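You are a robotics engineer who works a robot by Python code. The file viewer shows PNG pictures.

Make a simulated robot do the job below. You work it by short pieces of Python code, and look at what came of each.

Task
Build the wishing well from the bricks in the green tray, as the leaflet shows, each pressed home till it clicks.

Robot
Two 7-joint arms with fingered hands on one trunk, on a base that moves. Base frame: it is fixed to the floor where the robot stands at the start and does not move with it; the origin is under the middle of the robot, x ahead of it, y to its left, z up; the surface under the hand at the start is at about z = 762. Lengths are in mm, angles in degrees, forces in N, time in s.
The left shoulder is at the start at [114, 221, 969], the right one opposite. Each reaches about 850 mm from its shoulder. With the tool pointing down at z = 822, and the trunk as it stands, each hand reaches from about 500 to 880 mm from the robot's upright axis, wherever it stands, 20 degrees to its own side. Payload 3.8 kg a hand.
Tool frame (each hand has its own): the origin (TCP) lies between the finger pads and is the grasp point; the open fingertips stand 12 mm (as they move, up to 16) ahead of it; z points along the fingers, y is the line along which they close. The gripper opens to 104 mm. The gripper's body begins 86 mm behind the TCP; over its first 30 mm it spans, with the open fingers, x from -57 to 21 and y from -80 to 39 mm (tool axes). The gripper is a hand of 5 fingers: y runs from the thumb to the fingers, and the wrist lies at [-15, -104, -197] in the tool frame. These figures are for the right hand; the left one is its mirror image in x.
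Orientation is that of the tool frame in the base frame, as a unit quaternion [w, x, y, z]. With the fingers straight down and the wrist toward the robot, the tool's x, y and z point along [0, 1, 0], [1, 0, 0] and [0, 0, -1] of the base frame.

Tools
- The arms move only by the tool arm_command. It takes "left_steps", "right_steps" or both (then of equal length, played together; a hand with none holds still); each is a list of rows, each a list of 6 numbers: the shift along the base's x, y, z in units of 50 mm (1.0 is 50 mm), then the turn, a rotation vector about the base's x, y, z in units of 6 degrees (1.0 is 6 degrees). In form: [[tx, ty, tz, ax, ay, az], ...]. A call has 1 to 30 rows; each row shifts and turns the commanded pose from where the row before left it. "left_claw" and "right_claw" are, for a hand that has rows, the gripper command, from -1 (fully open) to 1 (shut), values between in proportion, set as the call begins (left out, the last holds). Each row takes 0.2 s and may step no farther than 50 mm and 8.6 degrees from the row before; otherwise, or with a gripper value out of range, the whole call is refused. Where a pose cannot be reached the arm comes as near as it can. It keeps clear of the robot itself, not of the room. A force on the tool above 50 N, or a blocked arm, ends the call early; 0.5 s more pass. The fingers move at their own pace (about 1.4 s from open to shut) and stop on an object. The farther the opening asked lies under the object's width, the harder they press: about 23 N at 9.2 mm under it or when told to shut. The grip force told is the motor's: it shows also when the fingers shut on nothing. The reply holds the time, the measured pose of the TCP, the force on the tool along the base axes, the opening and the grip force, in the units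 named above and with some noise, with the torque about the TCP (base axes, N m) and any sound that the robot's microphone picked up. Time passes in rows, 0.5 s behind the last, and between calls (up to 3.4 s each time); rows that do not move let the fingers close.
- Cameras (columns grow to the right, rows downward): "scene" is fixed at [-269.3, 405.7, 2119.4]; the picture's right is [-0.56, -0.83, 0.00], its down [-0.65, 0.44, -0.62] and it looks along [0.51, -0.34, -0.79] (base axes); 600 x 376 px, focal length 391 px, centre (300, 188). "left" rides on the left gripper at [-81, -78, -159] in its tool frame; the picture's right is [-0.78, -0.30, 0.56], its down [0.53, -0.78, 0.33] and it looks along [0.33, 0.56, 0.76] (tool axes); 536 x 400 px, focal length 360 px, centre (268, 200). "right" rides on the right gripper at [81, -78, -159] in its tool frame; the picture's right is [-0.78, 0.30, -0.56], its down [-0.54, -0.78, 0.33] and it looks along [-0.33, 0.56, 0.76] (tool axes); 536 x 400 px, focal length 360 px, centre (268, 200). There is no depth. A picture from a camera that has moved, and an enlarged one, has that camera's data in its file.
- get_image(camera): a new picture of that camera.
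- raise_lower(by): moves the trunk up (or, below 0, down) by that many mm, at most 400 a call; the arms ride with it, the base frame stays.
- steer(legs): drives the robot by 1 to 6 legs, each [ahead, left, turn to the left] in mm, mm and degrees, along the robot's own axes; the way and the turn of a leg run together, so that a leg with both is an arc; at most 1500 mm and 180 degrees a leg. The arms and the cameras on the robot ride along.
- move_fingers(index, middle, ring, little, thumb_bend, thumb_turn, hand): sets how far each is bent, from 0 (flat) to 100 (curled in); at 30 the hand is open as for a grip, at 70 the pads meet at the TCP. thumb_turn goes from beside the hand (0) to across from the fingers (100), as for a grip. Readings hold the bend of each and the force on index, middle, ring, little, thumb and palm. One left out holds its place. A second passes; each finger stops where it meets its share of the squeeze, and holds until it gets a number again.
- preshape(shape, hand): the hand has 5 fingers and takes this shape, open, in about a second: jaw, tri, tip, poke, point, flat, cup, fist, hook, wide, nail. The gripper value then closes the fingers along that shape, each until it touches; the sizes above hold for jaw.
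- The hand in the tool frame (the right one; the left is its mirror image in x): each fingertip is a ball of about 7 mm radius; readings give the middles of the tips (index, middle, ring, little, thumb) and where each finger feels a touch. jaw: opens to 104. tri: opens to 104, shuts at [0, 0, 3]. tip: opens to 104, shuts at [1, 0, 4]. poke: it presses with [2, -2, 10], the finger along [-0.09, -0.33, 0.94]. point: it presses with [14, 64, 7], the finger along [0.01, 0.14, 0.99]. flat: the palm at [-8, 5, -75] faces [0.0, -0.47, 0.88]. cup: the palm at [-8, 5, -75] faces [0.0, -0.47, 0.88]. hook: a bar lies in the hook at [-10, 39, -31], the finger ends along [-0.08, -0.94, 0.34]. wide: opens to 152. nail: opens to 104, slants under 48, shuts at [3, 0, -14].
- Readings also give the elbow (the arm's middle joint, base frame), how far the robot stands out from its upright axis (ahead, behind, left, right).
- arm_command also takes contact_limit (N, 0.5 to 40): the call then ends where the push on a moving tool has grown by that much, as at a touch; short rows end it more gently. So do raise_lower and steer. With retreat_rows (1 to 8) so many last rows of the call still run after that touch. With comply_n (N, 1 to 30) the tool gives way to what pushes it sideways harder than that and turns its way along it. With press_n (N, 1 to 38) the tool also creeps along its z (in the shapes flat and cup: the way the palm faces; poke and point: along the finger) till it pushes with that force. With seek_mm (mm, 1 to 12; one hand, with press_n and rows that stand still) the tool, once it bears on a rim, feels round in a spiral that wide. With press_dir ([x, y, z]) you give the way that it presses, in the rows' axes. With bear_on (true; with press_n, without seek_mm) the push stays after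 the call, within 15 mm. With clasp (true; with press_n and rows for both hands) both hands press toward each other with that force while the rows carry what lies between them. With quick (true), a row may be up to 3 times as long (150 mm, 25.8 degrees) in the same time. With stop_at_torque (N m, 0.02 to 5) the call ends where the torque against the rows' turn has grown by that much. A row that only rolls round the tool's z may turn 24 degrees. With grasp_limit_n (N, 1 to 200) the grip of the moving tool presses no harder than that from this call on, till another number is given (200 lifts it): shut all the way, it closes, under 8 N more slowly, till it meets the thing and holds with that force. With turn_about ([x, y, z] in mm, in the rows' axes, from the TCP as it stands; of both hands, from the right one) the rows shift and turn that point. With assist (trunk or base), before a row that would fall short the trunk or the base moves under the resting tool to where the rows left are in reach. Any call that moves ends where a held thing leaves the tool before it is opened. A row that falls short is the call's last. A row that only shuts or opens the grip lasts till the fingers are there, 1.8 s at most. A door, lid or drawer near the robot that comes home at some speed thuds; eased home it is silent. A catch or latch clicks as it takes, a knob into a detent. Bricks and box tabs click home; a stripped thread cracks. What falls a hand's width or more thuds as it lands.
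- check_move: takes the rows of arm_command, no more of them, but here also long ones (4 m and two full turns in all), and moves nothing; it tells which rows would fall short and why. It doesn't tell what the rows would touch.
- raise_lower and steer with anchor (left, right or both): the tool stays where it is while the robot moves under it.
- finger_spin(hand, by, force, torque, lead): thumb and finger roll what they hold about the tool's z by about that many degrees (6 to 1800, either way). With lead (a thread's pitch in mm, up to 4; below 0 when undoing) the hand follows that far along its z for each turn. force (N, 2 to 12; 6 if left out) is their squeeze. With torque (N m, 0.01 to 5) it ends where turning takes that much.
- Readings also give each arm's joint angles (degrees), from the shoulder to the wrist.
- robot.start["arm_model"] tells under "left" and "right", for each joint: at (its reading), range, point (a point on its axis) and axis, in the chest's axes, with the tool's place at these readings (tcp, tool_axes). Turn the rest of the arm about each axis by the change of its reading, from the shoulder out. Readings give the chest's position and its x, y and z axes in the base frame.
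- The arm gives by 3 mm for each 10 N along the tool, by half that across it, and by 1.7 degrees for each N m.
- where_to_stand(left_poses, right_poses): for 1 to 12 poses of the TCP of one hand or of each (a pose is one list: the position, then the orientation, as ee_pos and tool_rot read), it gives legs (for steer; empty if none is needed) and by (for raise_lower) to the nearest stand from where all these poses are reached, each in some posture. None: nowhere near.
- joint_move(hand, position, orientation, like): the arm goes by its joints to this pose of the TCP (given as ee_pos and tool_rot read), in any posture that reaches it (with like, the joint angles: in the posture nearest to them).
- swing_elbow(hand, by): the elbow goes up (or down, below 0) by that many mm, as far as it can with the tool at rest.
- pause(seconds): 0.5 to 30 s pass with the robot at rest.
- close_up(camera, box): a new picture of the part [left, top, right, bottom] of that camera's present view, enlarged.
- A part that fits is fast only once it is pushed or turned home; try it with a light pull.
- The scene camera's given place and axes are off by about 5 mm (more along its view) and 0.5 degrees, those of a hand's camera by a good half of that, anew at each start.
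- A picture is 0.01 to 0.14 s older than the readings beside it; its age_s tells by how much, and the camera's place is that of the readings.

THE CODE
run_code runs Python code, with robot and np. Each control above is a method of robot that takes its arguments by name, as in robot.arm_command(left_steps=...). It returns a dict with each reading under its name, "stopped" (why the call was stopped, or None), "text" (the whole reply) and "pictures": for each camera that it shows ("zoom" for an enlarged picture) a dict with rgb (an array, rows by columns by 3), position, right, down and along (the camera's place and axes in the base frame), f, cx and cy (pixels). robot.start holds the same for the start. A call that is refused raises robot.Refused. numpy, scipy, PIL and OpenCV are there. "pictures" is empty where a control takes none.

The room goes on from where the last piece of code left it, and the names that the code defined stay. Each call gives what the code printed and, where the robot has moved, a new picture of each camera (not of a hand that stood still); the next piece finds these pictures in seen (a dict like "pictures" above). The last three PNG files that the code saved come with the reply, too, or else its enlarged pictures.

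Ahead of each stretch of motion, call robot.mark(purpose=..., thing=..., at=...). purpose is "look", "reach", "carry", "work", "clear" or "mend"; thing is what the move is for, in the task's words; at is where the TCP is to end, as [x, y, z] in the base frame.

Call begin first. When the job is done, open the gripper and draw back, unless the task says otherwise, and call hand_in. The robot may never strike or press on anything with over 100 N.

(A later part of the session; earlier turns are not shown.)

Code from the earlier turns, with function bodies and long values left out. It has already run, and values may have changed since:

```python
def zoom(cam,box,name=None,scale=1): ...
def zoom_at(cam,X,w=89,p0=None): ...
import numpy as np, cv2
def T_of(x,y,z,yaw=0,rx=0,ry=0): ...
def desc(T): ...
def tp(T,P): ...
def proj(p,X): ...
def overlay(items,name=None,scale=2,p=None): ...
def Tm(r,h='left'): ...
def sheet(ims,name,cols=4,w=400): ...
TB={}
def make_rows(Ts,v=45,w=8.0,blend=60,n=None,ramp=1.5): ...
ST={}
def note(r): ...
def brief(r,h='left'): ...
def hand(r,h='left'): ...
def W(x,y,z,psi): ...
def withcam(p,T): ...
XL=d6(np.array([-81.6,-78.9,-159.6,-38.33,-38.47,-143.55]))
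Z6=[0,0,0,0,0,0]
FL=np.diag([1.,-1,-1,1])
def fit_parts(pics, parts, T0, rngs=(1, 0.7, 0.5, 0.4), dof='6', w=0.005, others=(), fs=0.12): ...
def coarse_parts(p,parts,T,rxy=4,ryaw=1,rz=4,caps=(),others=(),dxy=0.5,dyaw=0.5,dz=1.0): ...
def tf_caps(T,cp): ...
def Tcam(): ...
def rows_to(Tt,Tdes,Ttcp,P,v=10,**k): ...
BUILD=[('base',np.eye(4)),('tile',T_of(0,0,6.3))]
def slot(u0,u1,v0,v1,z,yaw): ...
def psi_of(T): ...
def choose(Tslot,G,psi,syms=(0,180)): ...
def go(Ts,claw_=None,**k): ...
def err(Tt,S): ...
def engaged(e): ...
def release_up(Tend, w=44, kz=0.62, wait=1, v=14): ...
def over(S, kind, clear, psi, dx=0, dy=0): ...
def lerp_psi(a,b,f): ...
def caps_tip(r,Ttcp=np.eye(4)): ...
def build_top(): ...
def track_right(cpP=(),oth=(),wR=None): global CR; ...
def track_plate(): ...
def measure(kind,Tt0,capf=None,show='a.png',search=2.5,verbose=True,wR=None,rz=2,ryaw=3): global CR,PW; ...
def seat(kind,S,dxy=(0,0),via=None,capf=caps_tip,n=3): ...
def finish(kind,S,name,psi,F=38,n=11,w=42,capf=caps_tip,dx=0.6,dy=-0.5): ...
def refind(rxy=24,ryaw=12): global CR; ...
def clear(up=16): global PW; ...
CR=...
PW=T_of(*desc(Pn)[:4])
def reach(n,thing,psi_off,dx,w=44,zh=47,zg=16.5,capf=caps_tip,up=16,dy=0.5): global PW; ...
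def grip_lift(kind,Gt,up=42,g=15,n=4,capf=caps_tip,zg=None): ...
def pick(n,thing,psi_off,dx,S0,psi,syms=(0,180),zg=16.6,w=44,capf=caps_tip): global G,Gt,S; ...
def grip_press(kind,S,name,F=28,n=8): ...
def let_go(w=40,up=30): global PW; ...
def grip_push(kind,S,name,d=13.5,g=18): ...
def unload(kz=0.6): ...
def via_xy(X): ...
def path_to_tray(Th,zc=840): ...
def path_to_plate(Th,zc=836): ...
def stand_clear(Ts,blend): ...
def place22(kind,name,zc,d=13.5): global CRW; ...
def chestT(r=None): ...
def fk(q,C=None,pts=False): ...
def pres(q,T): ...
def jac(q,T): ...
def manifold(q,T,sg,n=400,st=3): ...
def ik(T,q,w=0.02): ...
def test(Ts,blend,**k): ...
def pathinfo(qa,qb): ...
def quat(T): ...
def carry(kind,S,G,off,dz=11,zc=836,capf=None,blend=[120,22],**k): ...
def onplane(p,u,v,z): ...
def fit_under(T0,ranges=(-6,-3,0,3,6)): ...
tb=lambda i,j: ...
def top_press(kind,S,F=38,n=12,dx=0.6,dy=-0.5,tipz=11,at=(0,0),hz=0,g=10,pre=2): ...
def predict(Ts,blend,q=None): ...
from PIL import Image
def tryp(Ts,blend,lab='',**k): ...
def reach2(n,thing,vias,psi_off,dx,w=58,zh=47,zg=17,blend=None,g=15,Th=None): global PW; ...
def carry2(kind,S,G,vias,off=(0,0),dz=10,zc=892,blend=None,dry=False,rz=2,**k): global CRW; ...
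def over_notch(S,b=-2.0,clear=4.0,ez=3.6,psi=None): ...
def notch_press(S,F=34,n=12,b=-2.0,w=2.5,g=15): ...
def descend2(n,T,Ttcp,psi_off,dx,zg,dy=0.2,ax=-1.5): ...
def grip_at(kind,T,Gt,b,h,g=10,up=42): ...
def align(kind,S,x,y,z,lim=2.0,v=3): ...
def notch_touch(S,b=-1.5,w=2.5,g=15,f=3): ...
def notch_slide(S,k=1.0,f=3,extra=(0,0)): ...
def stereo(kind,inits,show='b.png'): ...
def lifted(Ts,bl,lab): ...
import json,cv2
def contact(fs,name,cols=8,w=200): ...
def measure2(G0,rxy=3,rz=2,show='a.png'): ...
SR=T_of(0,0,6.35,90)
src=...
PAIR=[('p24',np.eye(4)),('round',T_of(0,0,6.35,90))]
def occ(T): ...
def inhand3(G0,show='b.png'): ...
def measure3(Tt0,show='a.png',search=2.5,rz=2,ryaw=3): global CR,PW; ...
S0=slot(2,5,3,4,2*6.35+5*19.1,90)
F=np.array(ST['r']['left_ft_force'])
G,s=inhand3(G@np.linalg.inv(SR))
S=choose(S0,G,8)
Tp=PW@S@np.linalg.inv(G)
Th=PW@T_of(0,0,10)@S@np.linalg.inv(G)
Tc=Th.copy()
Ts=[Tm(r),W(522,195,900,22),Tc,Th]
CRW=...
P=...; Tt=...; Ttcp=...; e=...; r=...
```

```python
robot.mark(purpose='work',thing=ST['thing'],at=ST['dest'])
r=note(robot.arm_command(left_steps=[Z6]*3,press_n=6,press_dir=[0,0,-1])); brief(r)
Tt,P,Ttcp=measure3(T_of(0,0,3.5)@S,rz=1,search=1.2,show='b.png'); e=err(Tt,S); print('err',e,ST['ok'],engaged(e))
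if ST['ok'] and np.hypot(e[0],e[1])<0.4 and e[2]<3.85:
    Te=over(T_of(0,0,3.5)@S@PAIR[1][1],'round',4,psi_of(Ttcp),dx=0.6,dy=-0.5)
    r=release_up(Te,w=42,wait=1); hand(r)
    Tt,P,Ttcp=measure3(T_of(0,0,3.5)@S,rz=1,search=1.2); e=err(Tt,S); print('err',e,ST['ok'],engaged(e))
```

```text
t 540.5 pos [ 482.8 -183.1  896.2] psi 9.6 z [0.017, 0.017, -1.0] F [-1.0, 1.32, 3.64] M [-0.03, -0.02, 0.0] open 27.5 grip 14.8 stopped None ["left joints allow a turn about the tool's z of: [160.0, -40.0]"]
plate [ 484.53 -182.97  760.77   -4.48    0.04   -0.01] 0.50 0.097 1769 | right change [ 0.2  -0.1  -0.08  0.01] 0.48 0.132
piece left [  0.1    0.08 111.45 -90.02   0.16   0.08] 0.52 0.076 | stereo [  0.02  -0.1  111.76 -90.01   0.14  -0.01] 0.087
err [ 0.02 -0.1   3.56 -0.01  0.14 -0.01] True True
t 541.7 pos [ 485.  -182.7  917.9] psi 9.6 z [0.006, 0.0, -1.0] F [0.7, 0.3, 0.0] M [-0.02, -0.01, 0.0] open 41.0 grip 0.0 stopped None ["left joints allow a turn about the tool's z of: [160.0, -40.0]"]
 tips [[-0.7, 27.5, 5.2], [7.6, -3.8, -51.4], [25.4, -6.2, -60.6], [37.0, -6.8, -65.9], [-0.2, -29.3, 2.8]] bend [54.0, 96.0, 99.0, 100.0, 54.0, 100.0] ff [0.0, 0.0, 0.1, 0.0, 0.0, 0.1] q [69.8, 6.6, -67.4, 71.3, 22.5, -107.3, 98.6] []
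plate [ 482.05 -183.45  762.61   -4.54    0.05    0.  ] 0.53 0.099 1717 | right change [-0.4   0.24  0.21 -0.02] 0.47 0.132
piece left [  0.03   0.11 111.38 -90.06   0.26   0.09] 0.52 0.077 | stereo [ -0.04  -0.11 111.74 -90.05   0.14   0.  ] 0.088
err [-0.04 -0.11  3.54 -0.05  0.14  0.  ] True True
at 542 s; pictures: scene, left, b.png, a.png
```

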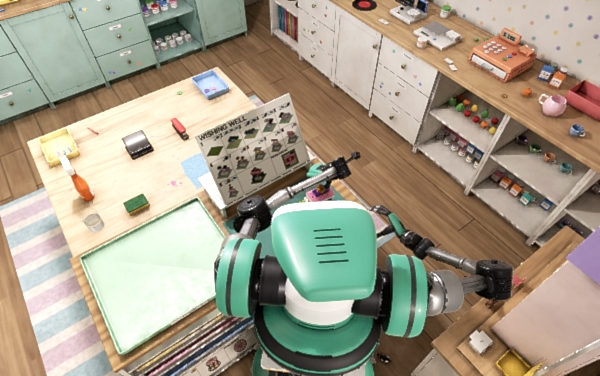

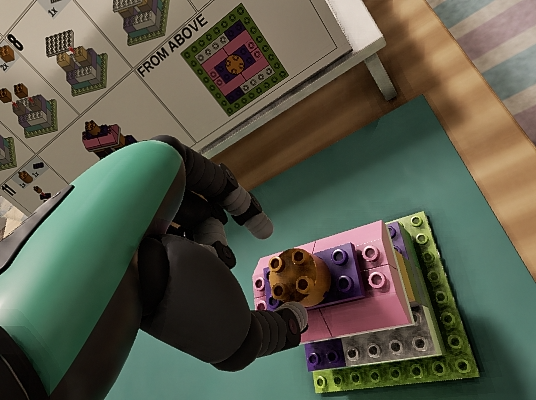

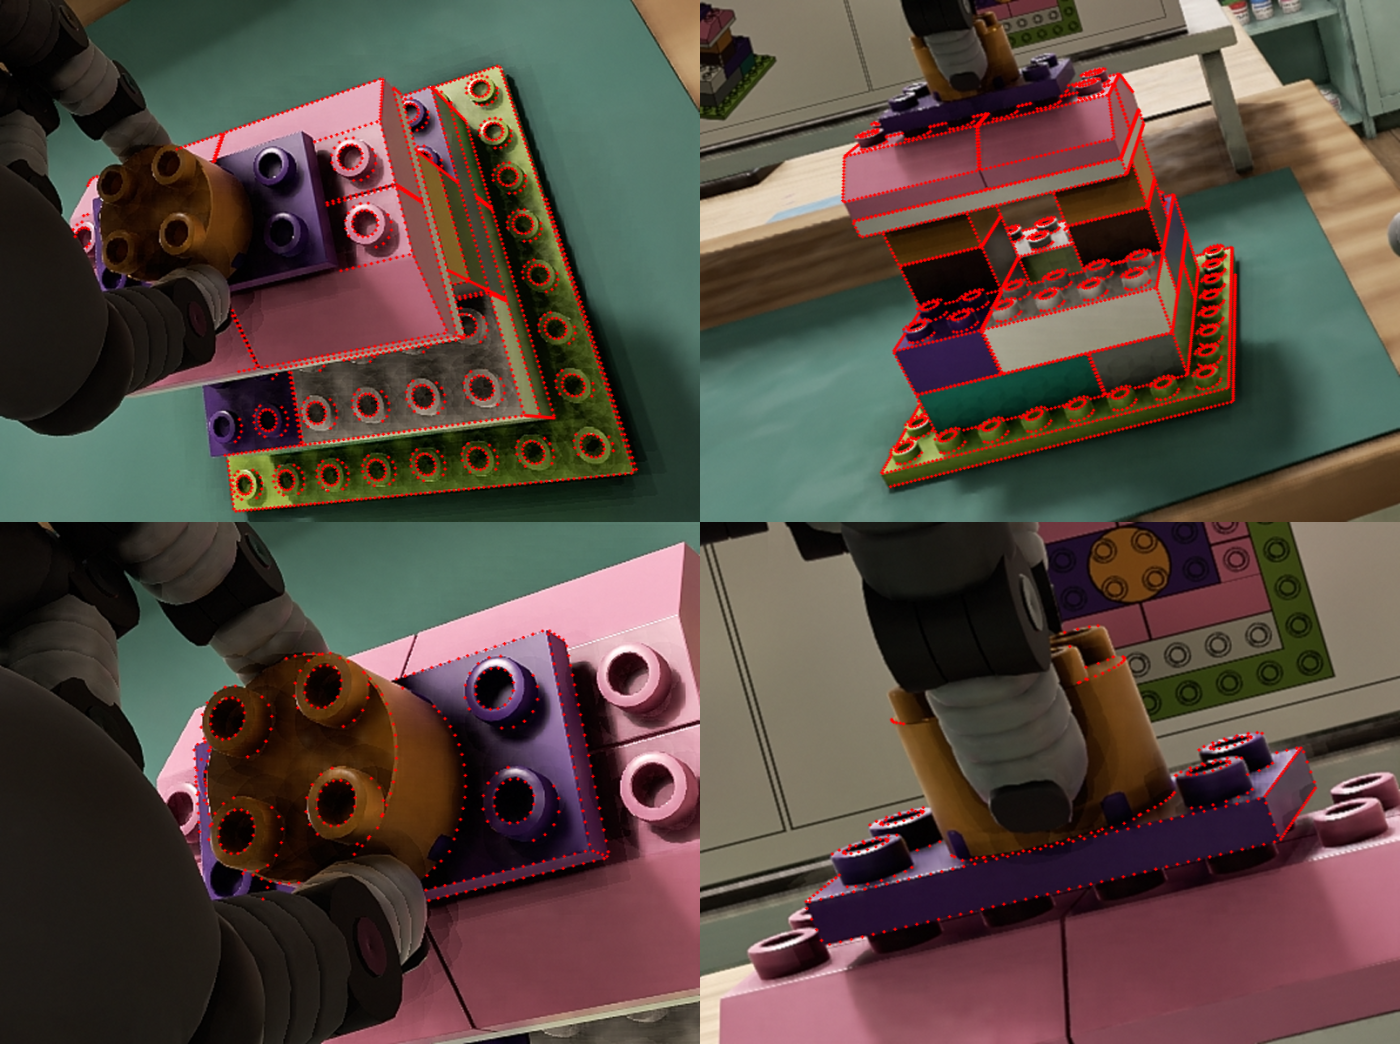

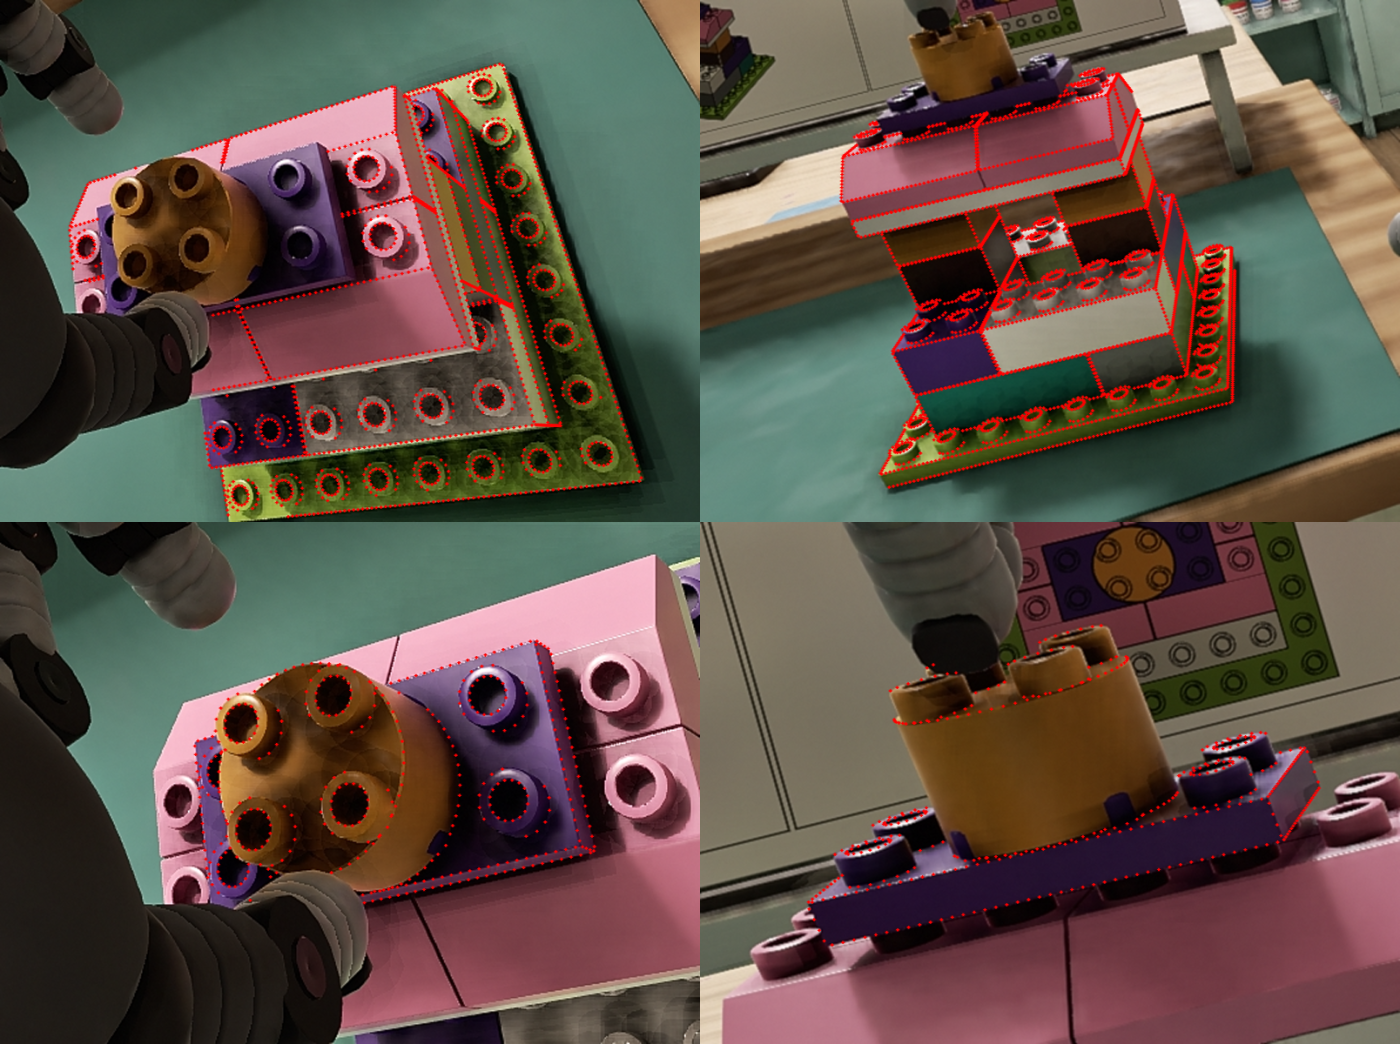

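```python
r=top_press('p24',S,F=38,n=12,hz=19.3)
Tt,P,Ttcp=measure3(T_of(0,0,0.6)@S,rz=2,search=1.2); e=err(Tt,S); print('err',e,ST['ok'])
```

```text
t 542.8 pos [ 483.6 -184.   919.9] psi 9.6 z [0.004, 0.002, -1.0] F [0.4, -0.9, -0.3] M [-0.03, 0.02, -0.03] open 18.4 grip 0.1 stopped None ["left joints allow a turn about the tool's z of: [160.0, -40.0]"]
t 543.7 pos [ 483.9 -184.4  920.1] psi 9.6 z [0.004, 0.002, -1.0] F [-0.1, -0.05, 0.1] M [0.04, 0.01, 0.02] open 0.0 grip 3.0 stopped None ["left joints allow a turn about the tool's z of: [160.0, -40.0]"]
t 546.5 pos [ 482.8 -188.   910.8] psi 9.5 z [0.01, -0.019, -1.0] F [-0.29, -0.11, 32.74] M [-0.13, 0.05, 0.03] open 0.0 grip 9.5 stopped None ["left joints allow a turn about the tool's z of: [160.0, -40.0]", 'heard: click']
 tips [[-2.3, 2.3, 4.6], [8.4, -1.9, -57.9], [24.5, -5.5, -64.6], [37.0, -6.7, -69.3], [2.2, -5.0, 2.0]] bend [69.0, 100.0, 100.0, 100.0, 71.0, 100.0] ff [25.1, 0.1, 0.1, 0.0, 33.2, 0.1] q [69.0, 5.6, -67.2, 69.6, 21.1, -105.3, 99.1] [('left_touch', [[-3.4, 3.5, 8.1], None, None, None, [-0.9, -5.8, 8.6]])]
plate [ 482.95 -183.57  761.41   -4.44    0.02    0.13] 0.48 0.100 1674 | right change [ 2.41 -1.45 -2.32 -0.01] 0.47 0.134
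piece left [  0.09   0.28 107.77 -90.03   0.34   0.18] 0.51 0.080 | stereo [ -0.05  -0.08 108.42 -90.05  -0.02  -0.02] 0.092
err [-0.05 -0.08  0.22 -0.05 -0.02 -0.02] True
at 547 s; pictures: scene, left, a.png
```

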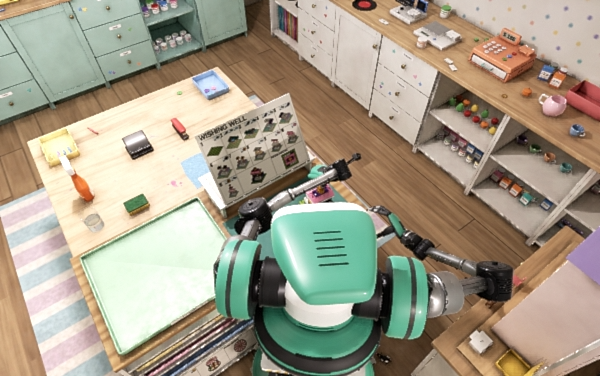

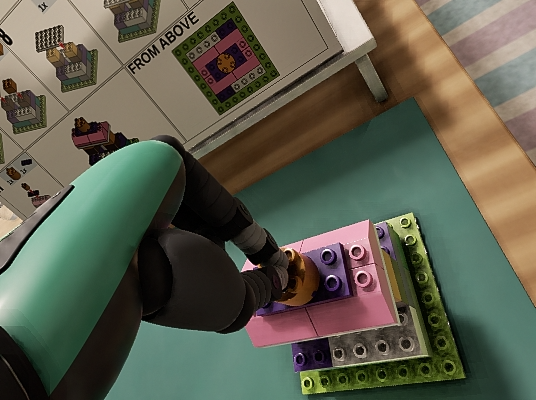

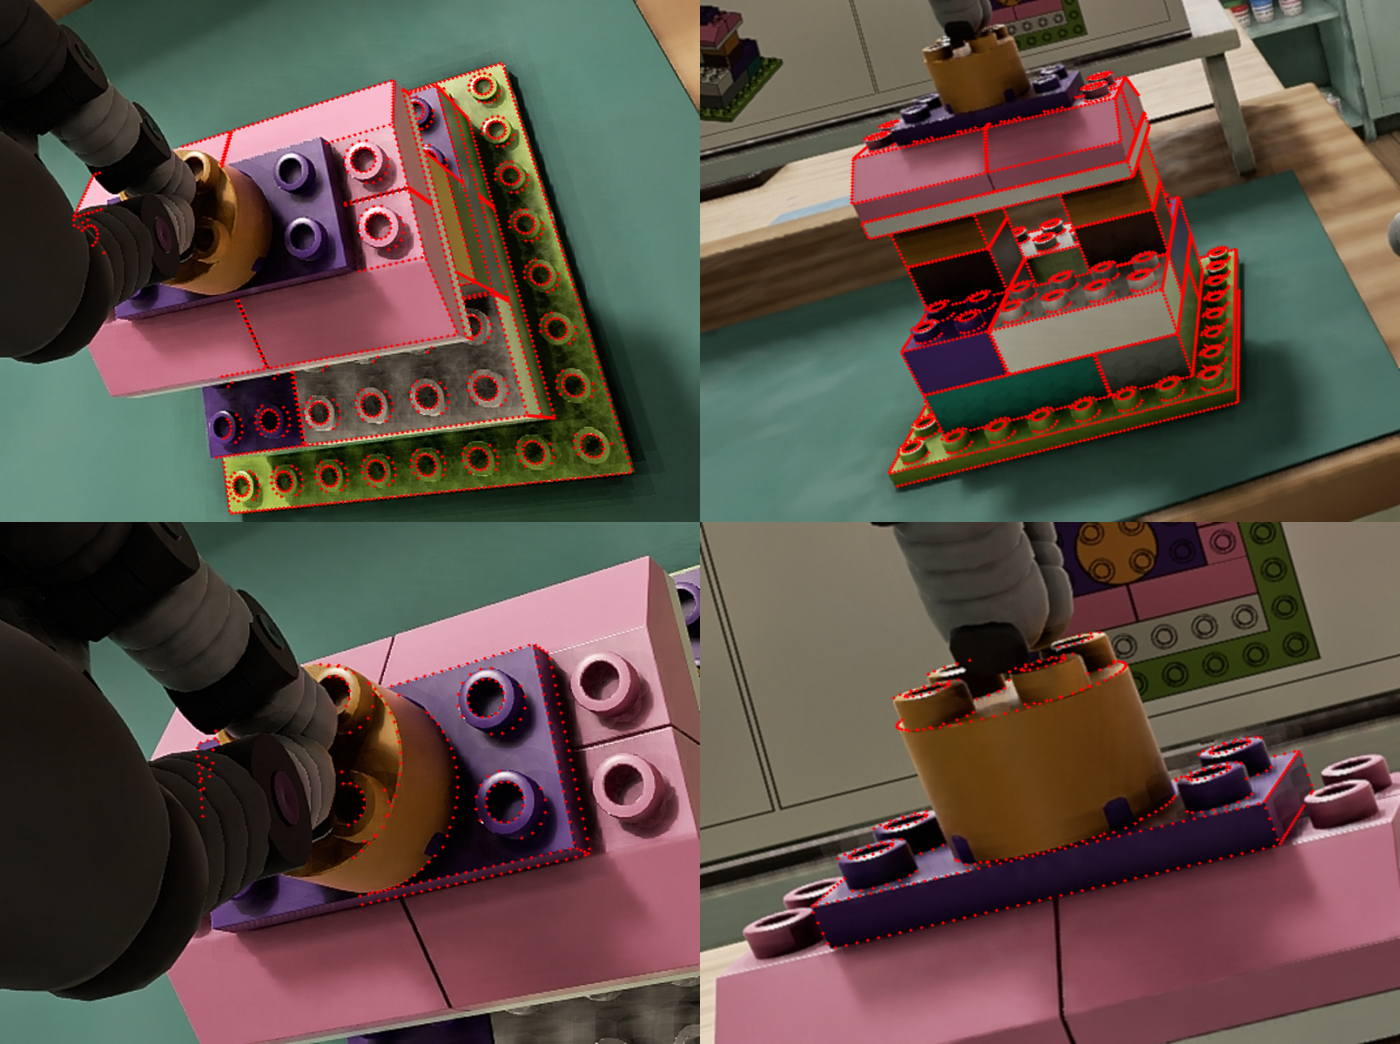

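```python
BUILD+= [(k,S@A) for k,A in PAIR]; TB.clear()
ST['thing']='wishing well'
ok=clear(up=20); print(ok)
if ok:
    T=Tm(ST['r']); Te=W(455,-110,1000,2); Tu=T.copy(); Tu[2,3]=max(T[2,3]+20,950)
    robot.mark(purpose='clear',thing=ST['thing'],at=[455.,-110.,1000.])
    r=go([T,Tu,Te],claw_=-1,blend=[20],v=22,ramp=2,grasp_limit_n=200); 
    if r: hand(r)
```

```text
t 547.5 pos [ 485.1 -184.8  935.2] psi 9.5 z [-0.0, 0.003, -1.0] F [0.5, -0.6, -0.3] M [0.01, -0.01, 0.0] open 0.0 grip 9.9 stopped None ["left joints allow a turn about the tool's z of: [160.0, -40.0]"]
 tips [[-2.3, 2.3, 4.6], [7.9, -1.9, -59.0], [25.2, -4.0, -65.0], [36.4, -4.7, -70.8], [2.0, -6.4, 2.8]] bend [70.0, 100.0, 100.0, 100.0, 70.0, 100.0] ff [0.0, 0.1, 0.0, 0.0, 0.1, 0.1] q [70.8, 5.8, -65.5, 71.1, 22.1, -108.9, 96.9] []
plate now [ 483.78 -183.44  760.8    -4.63    0.     -0.04] 0.438
True
t 549.3 pos [ 454.4 -109.3  999.4] psi 1.9 z [-0.004, -0.004, -1.0] F [-0.1, -0.1, 0.4] M [0.03, -0.02, -0.03] open 98.8 grip 0.0 stopped None ["left joints allow a turn about the tool's z of: [250.0, -80.0]"]
 tips [[-0.2, 58.0, 2.0], [7.8, -4.4, -47.8], [24.8, -6.6, -56.1], [36.7, -7.8, -62.2], [-0.1, -59.5, 1.6]] bend [30.0, 93.0, 95.0, 96.0, 33.0, 97.0] ff [0.1, 0.0, 0.0, 0.0, 0.0, 0.0] q [80.9, 24.3, -74.2, 101.1, 42.4, -115.1, 104.4] []
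at 549 s; pictures: scene, left, a.png
```

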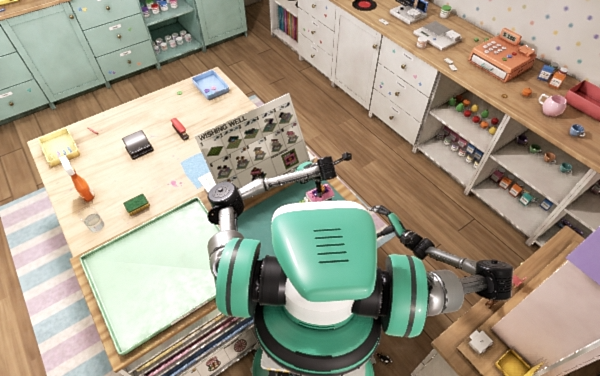

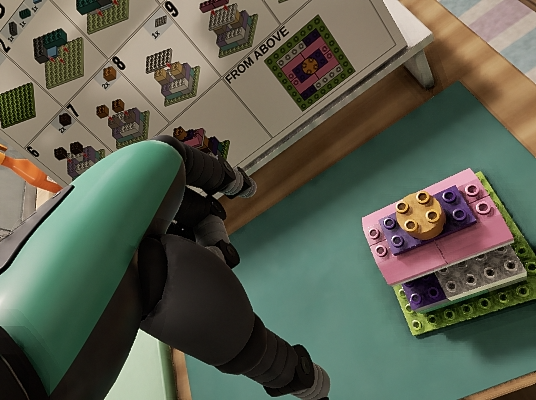

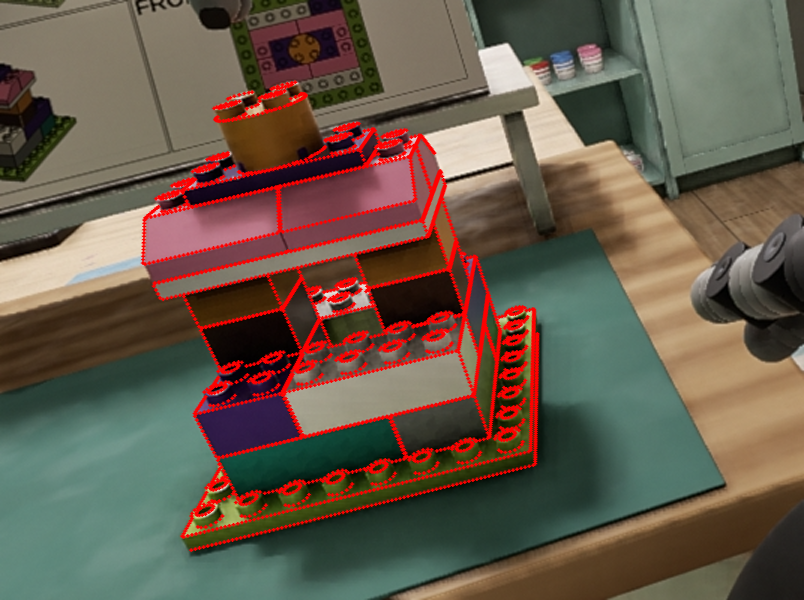

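```python
zr_=robot.close_up(camera='right',box=[40,70,260,290])['pictures']['zoom']['rgb']
zl_=robot.close_up(camera='left',box=[345,155,536,345])['pictures']['zoom']['rgb']
zf=robot.close_up(camera='left',box=[255,5,365,120])['pictures']['zoom']['rgb']
fin=np.array(Image.open('pics/005_zoom.png').convert('RGB'))
def sq(a,h=560): a=np.asarray(a).astype(np.uint8); return cv2.resize(a,(int(a.shape[1]*h/a.shape[0]),h),interpolation=cv2.INTER_CUBIC)
r1=np.hstack([sq(zr_),sq(fin)]); r2=np.hstack([sq(zl_),sq(zf)]); w=max(r1.shape[1],r2.shape[1])
Image.fromarray(np.vstack([np.pad(r_,((0,0),(0,w-r_.shape[1]),(0,0))) for r_ in(r1,r2)])).save('a.png')
s0=robot.start['pictures']['scene']['rgb']; s1=robot.get_image(camera='scene')['pictures']['scene']['rgb']
Image.fromarray(np.vstack([sq(s0,752),sq(s1,752)])).save('b.png')
E,s,inf=track_plate(); print('base plate',desc(CRW@np.linalg.inv(CR)),s,inf['rms'],'pieces on the base:',len(BUILD)-1)
```

```text
base plate [ 483.57 -183.54  761.29   -4.64   -0.02   -0.08] 0.487 0.145 pieces on the base: 20
at 549 s; pictures: a.png, b.png
```

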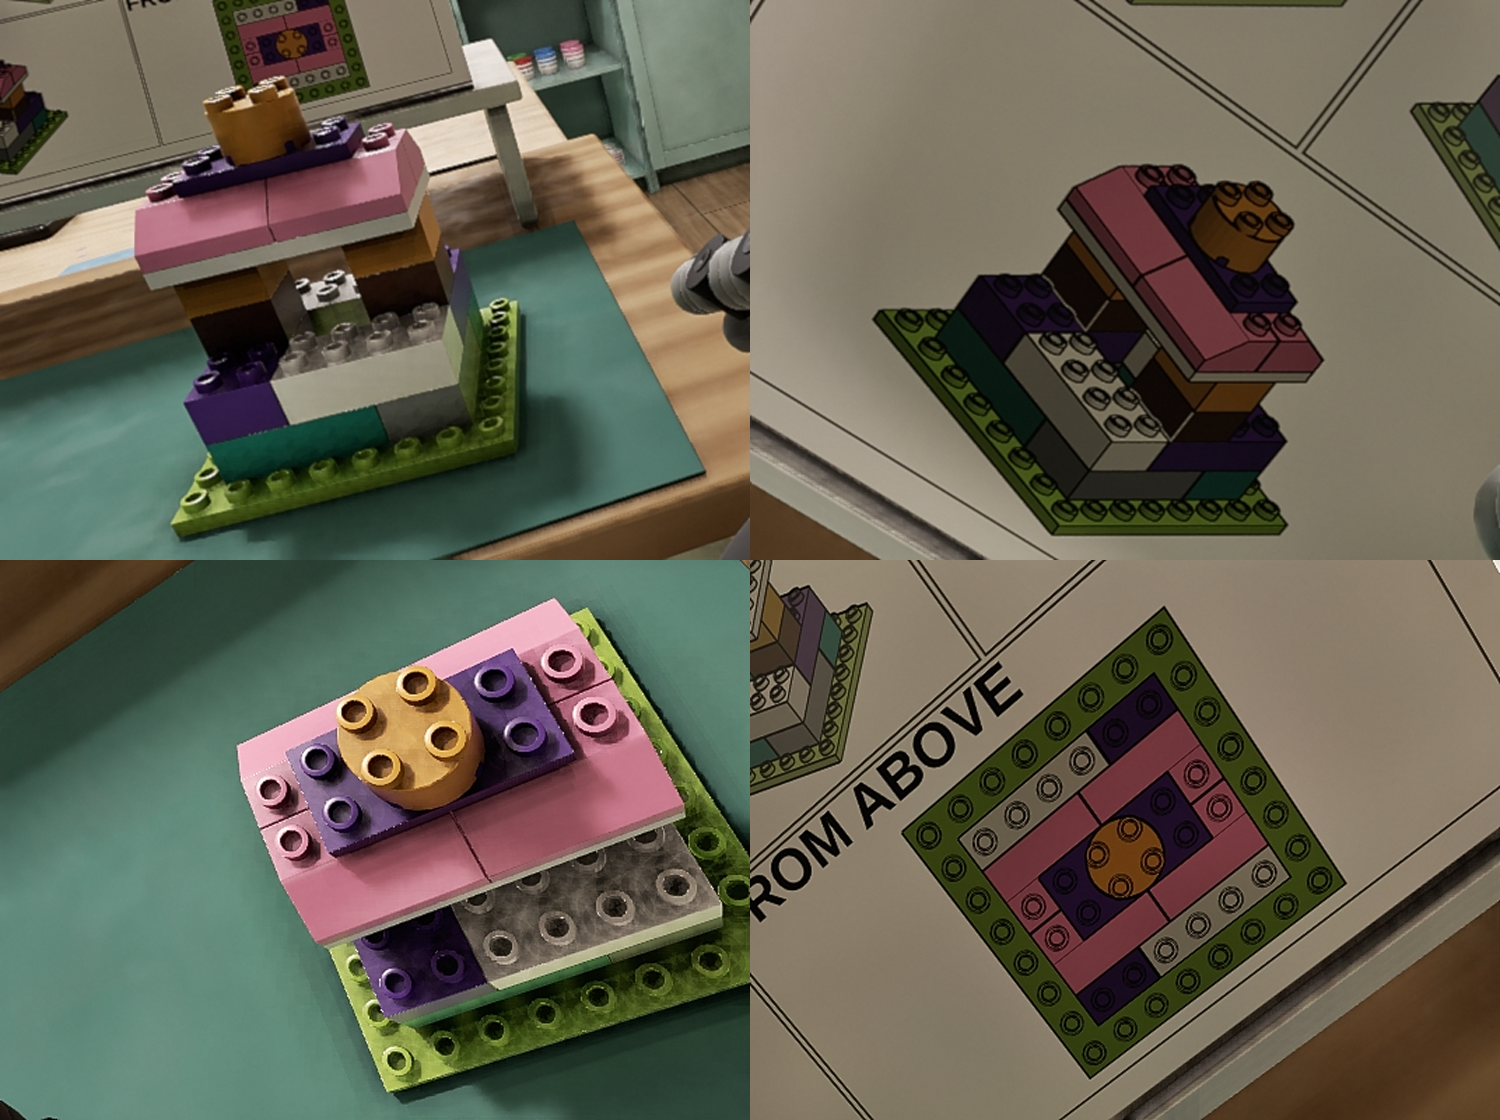

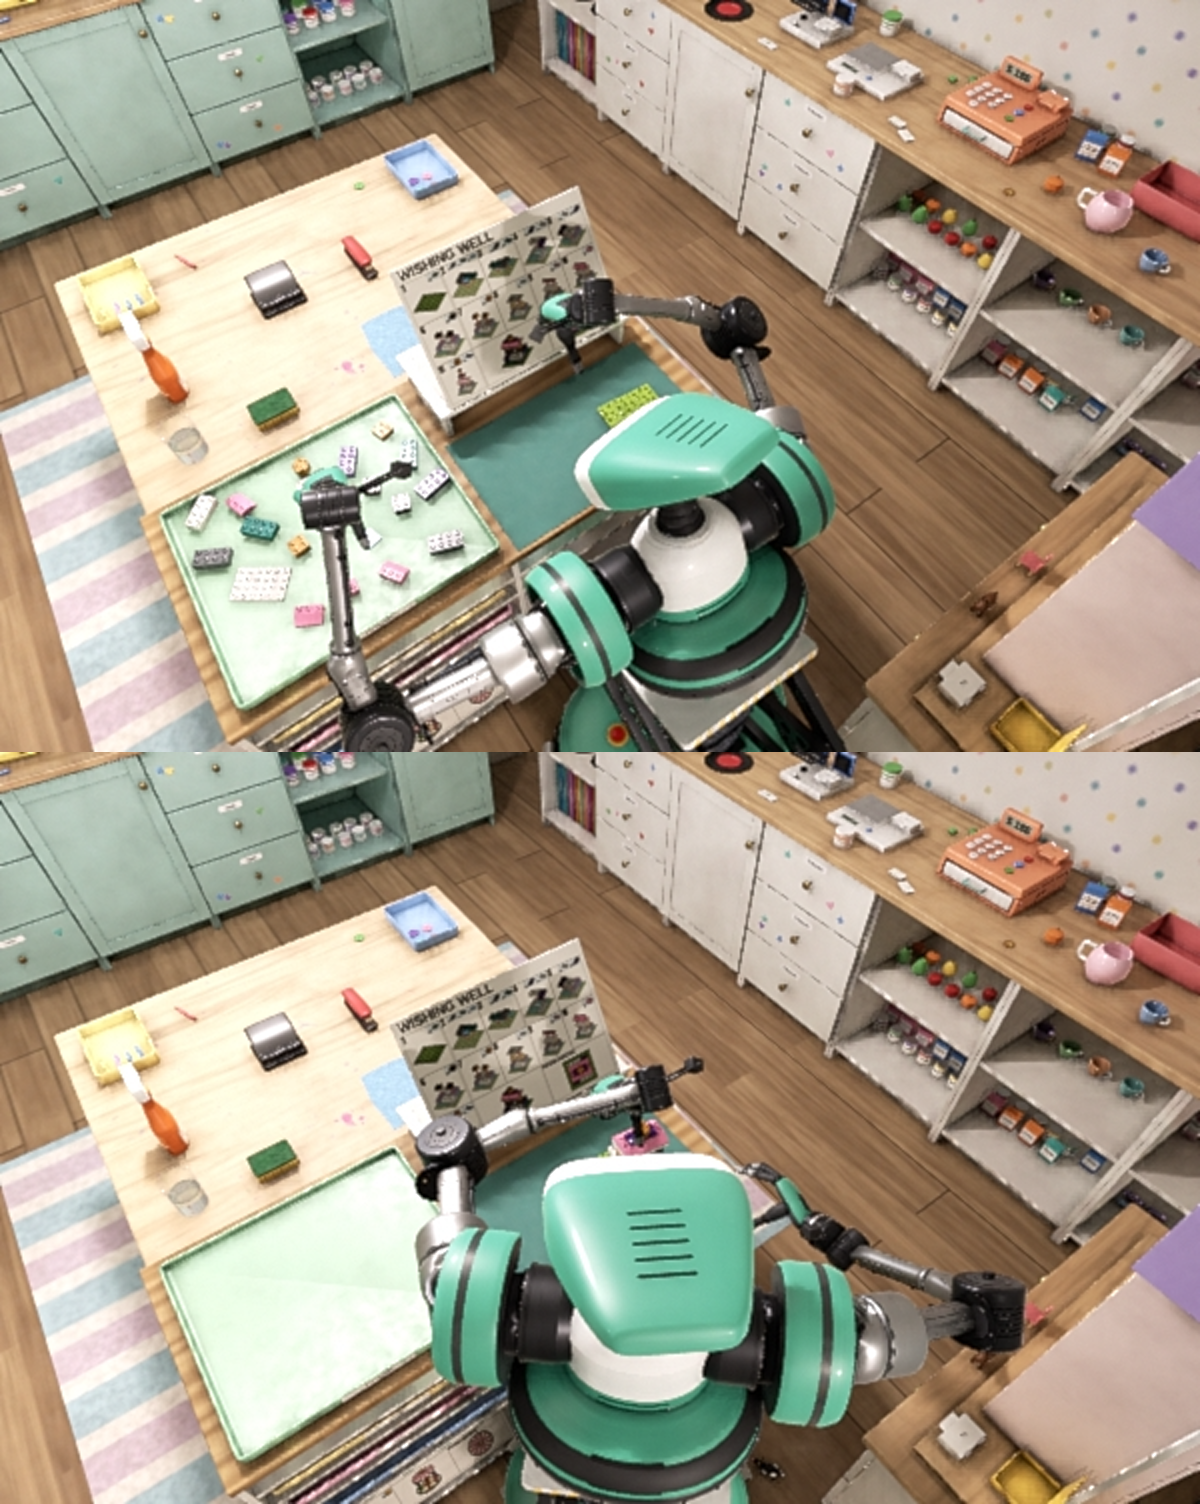

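Request:
hand_in()

```text
Handed in.
```

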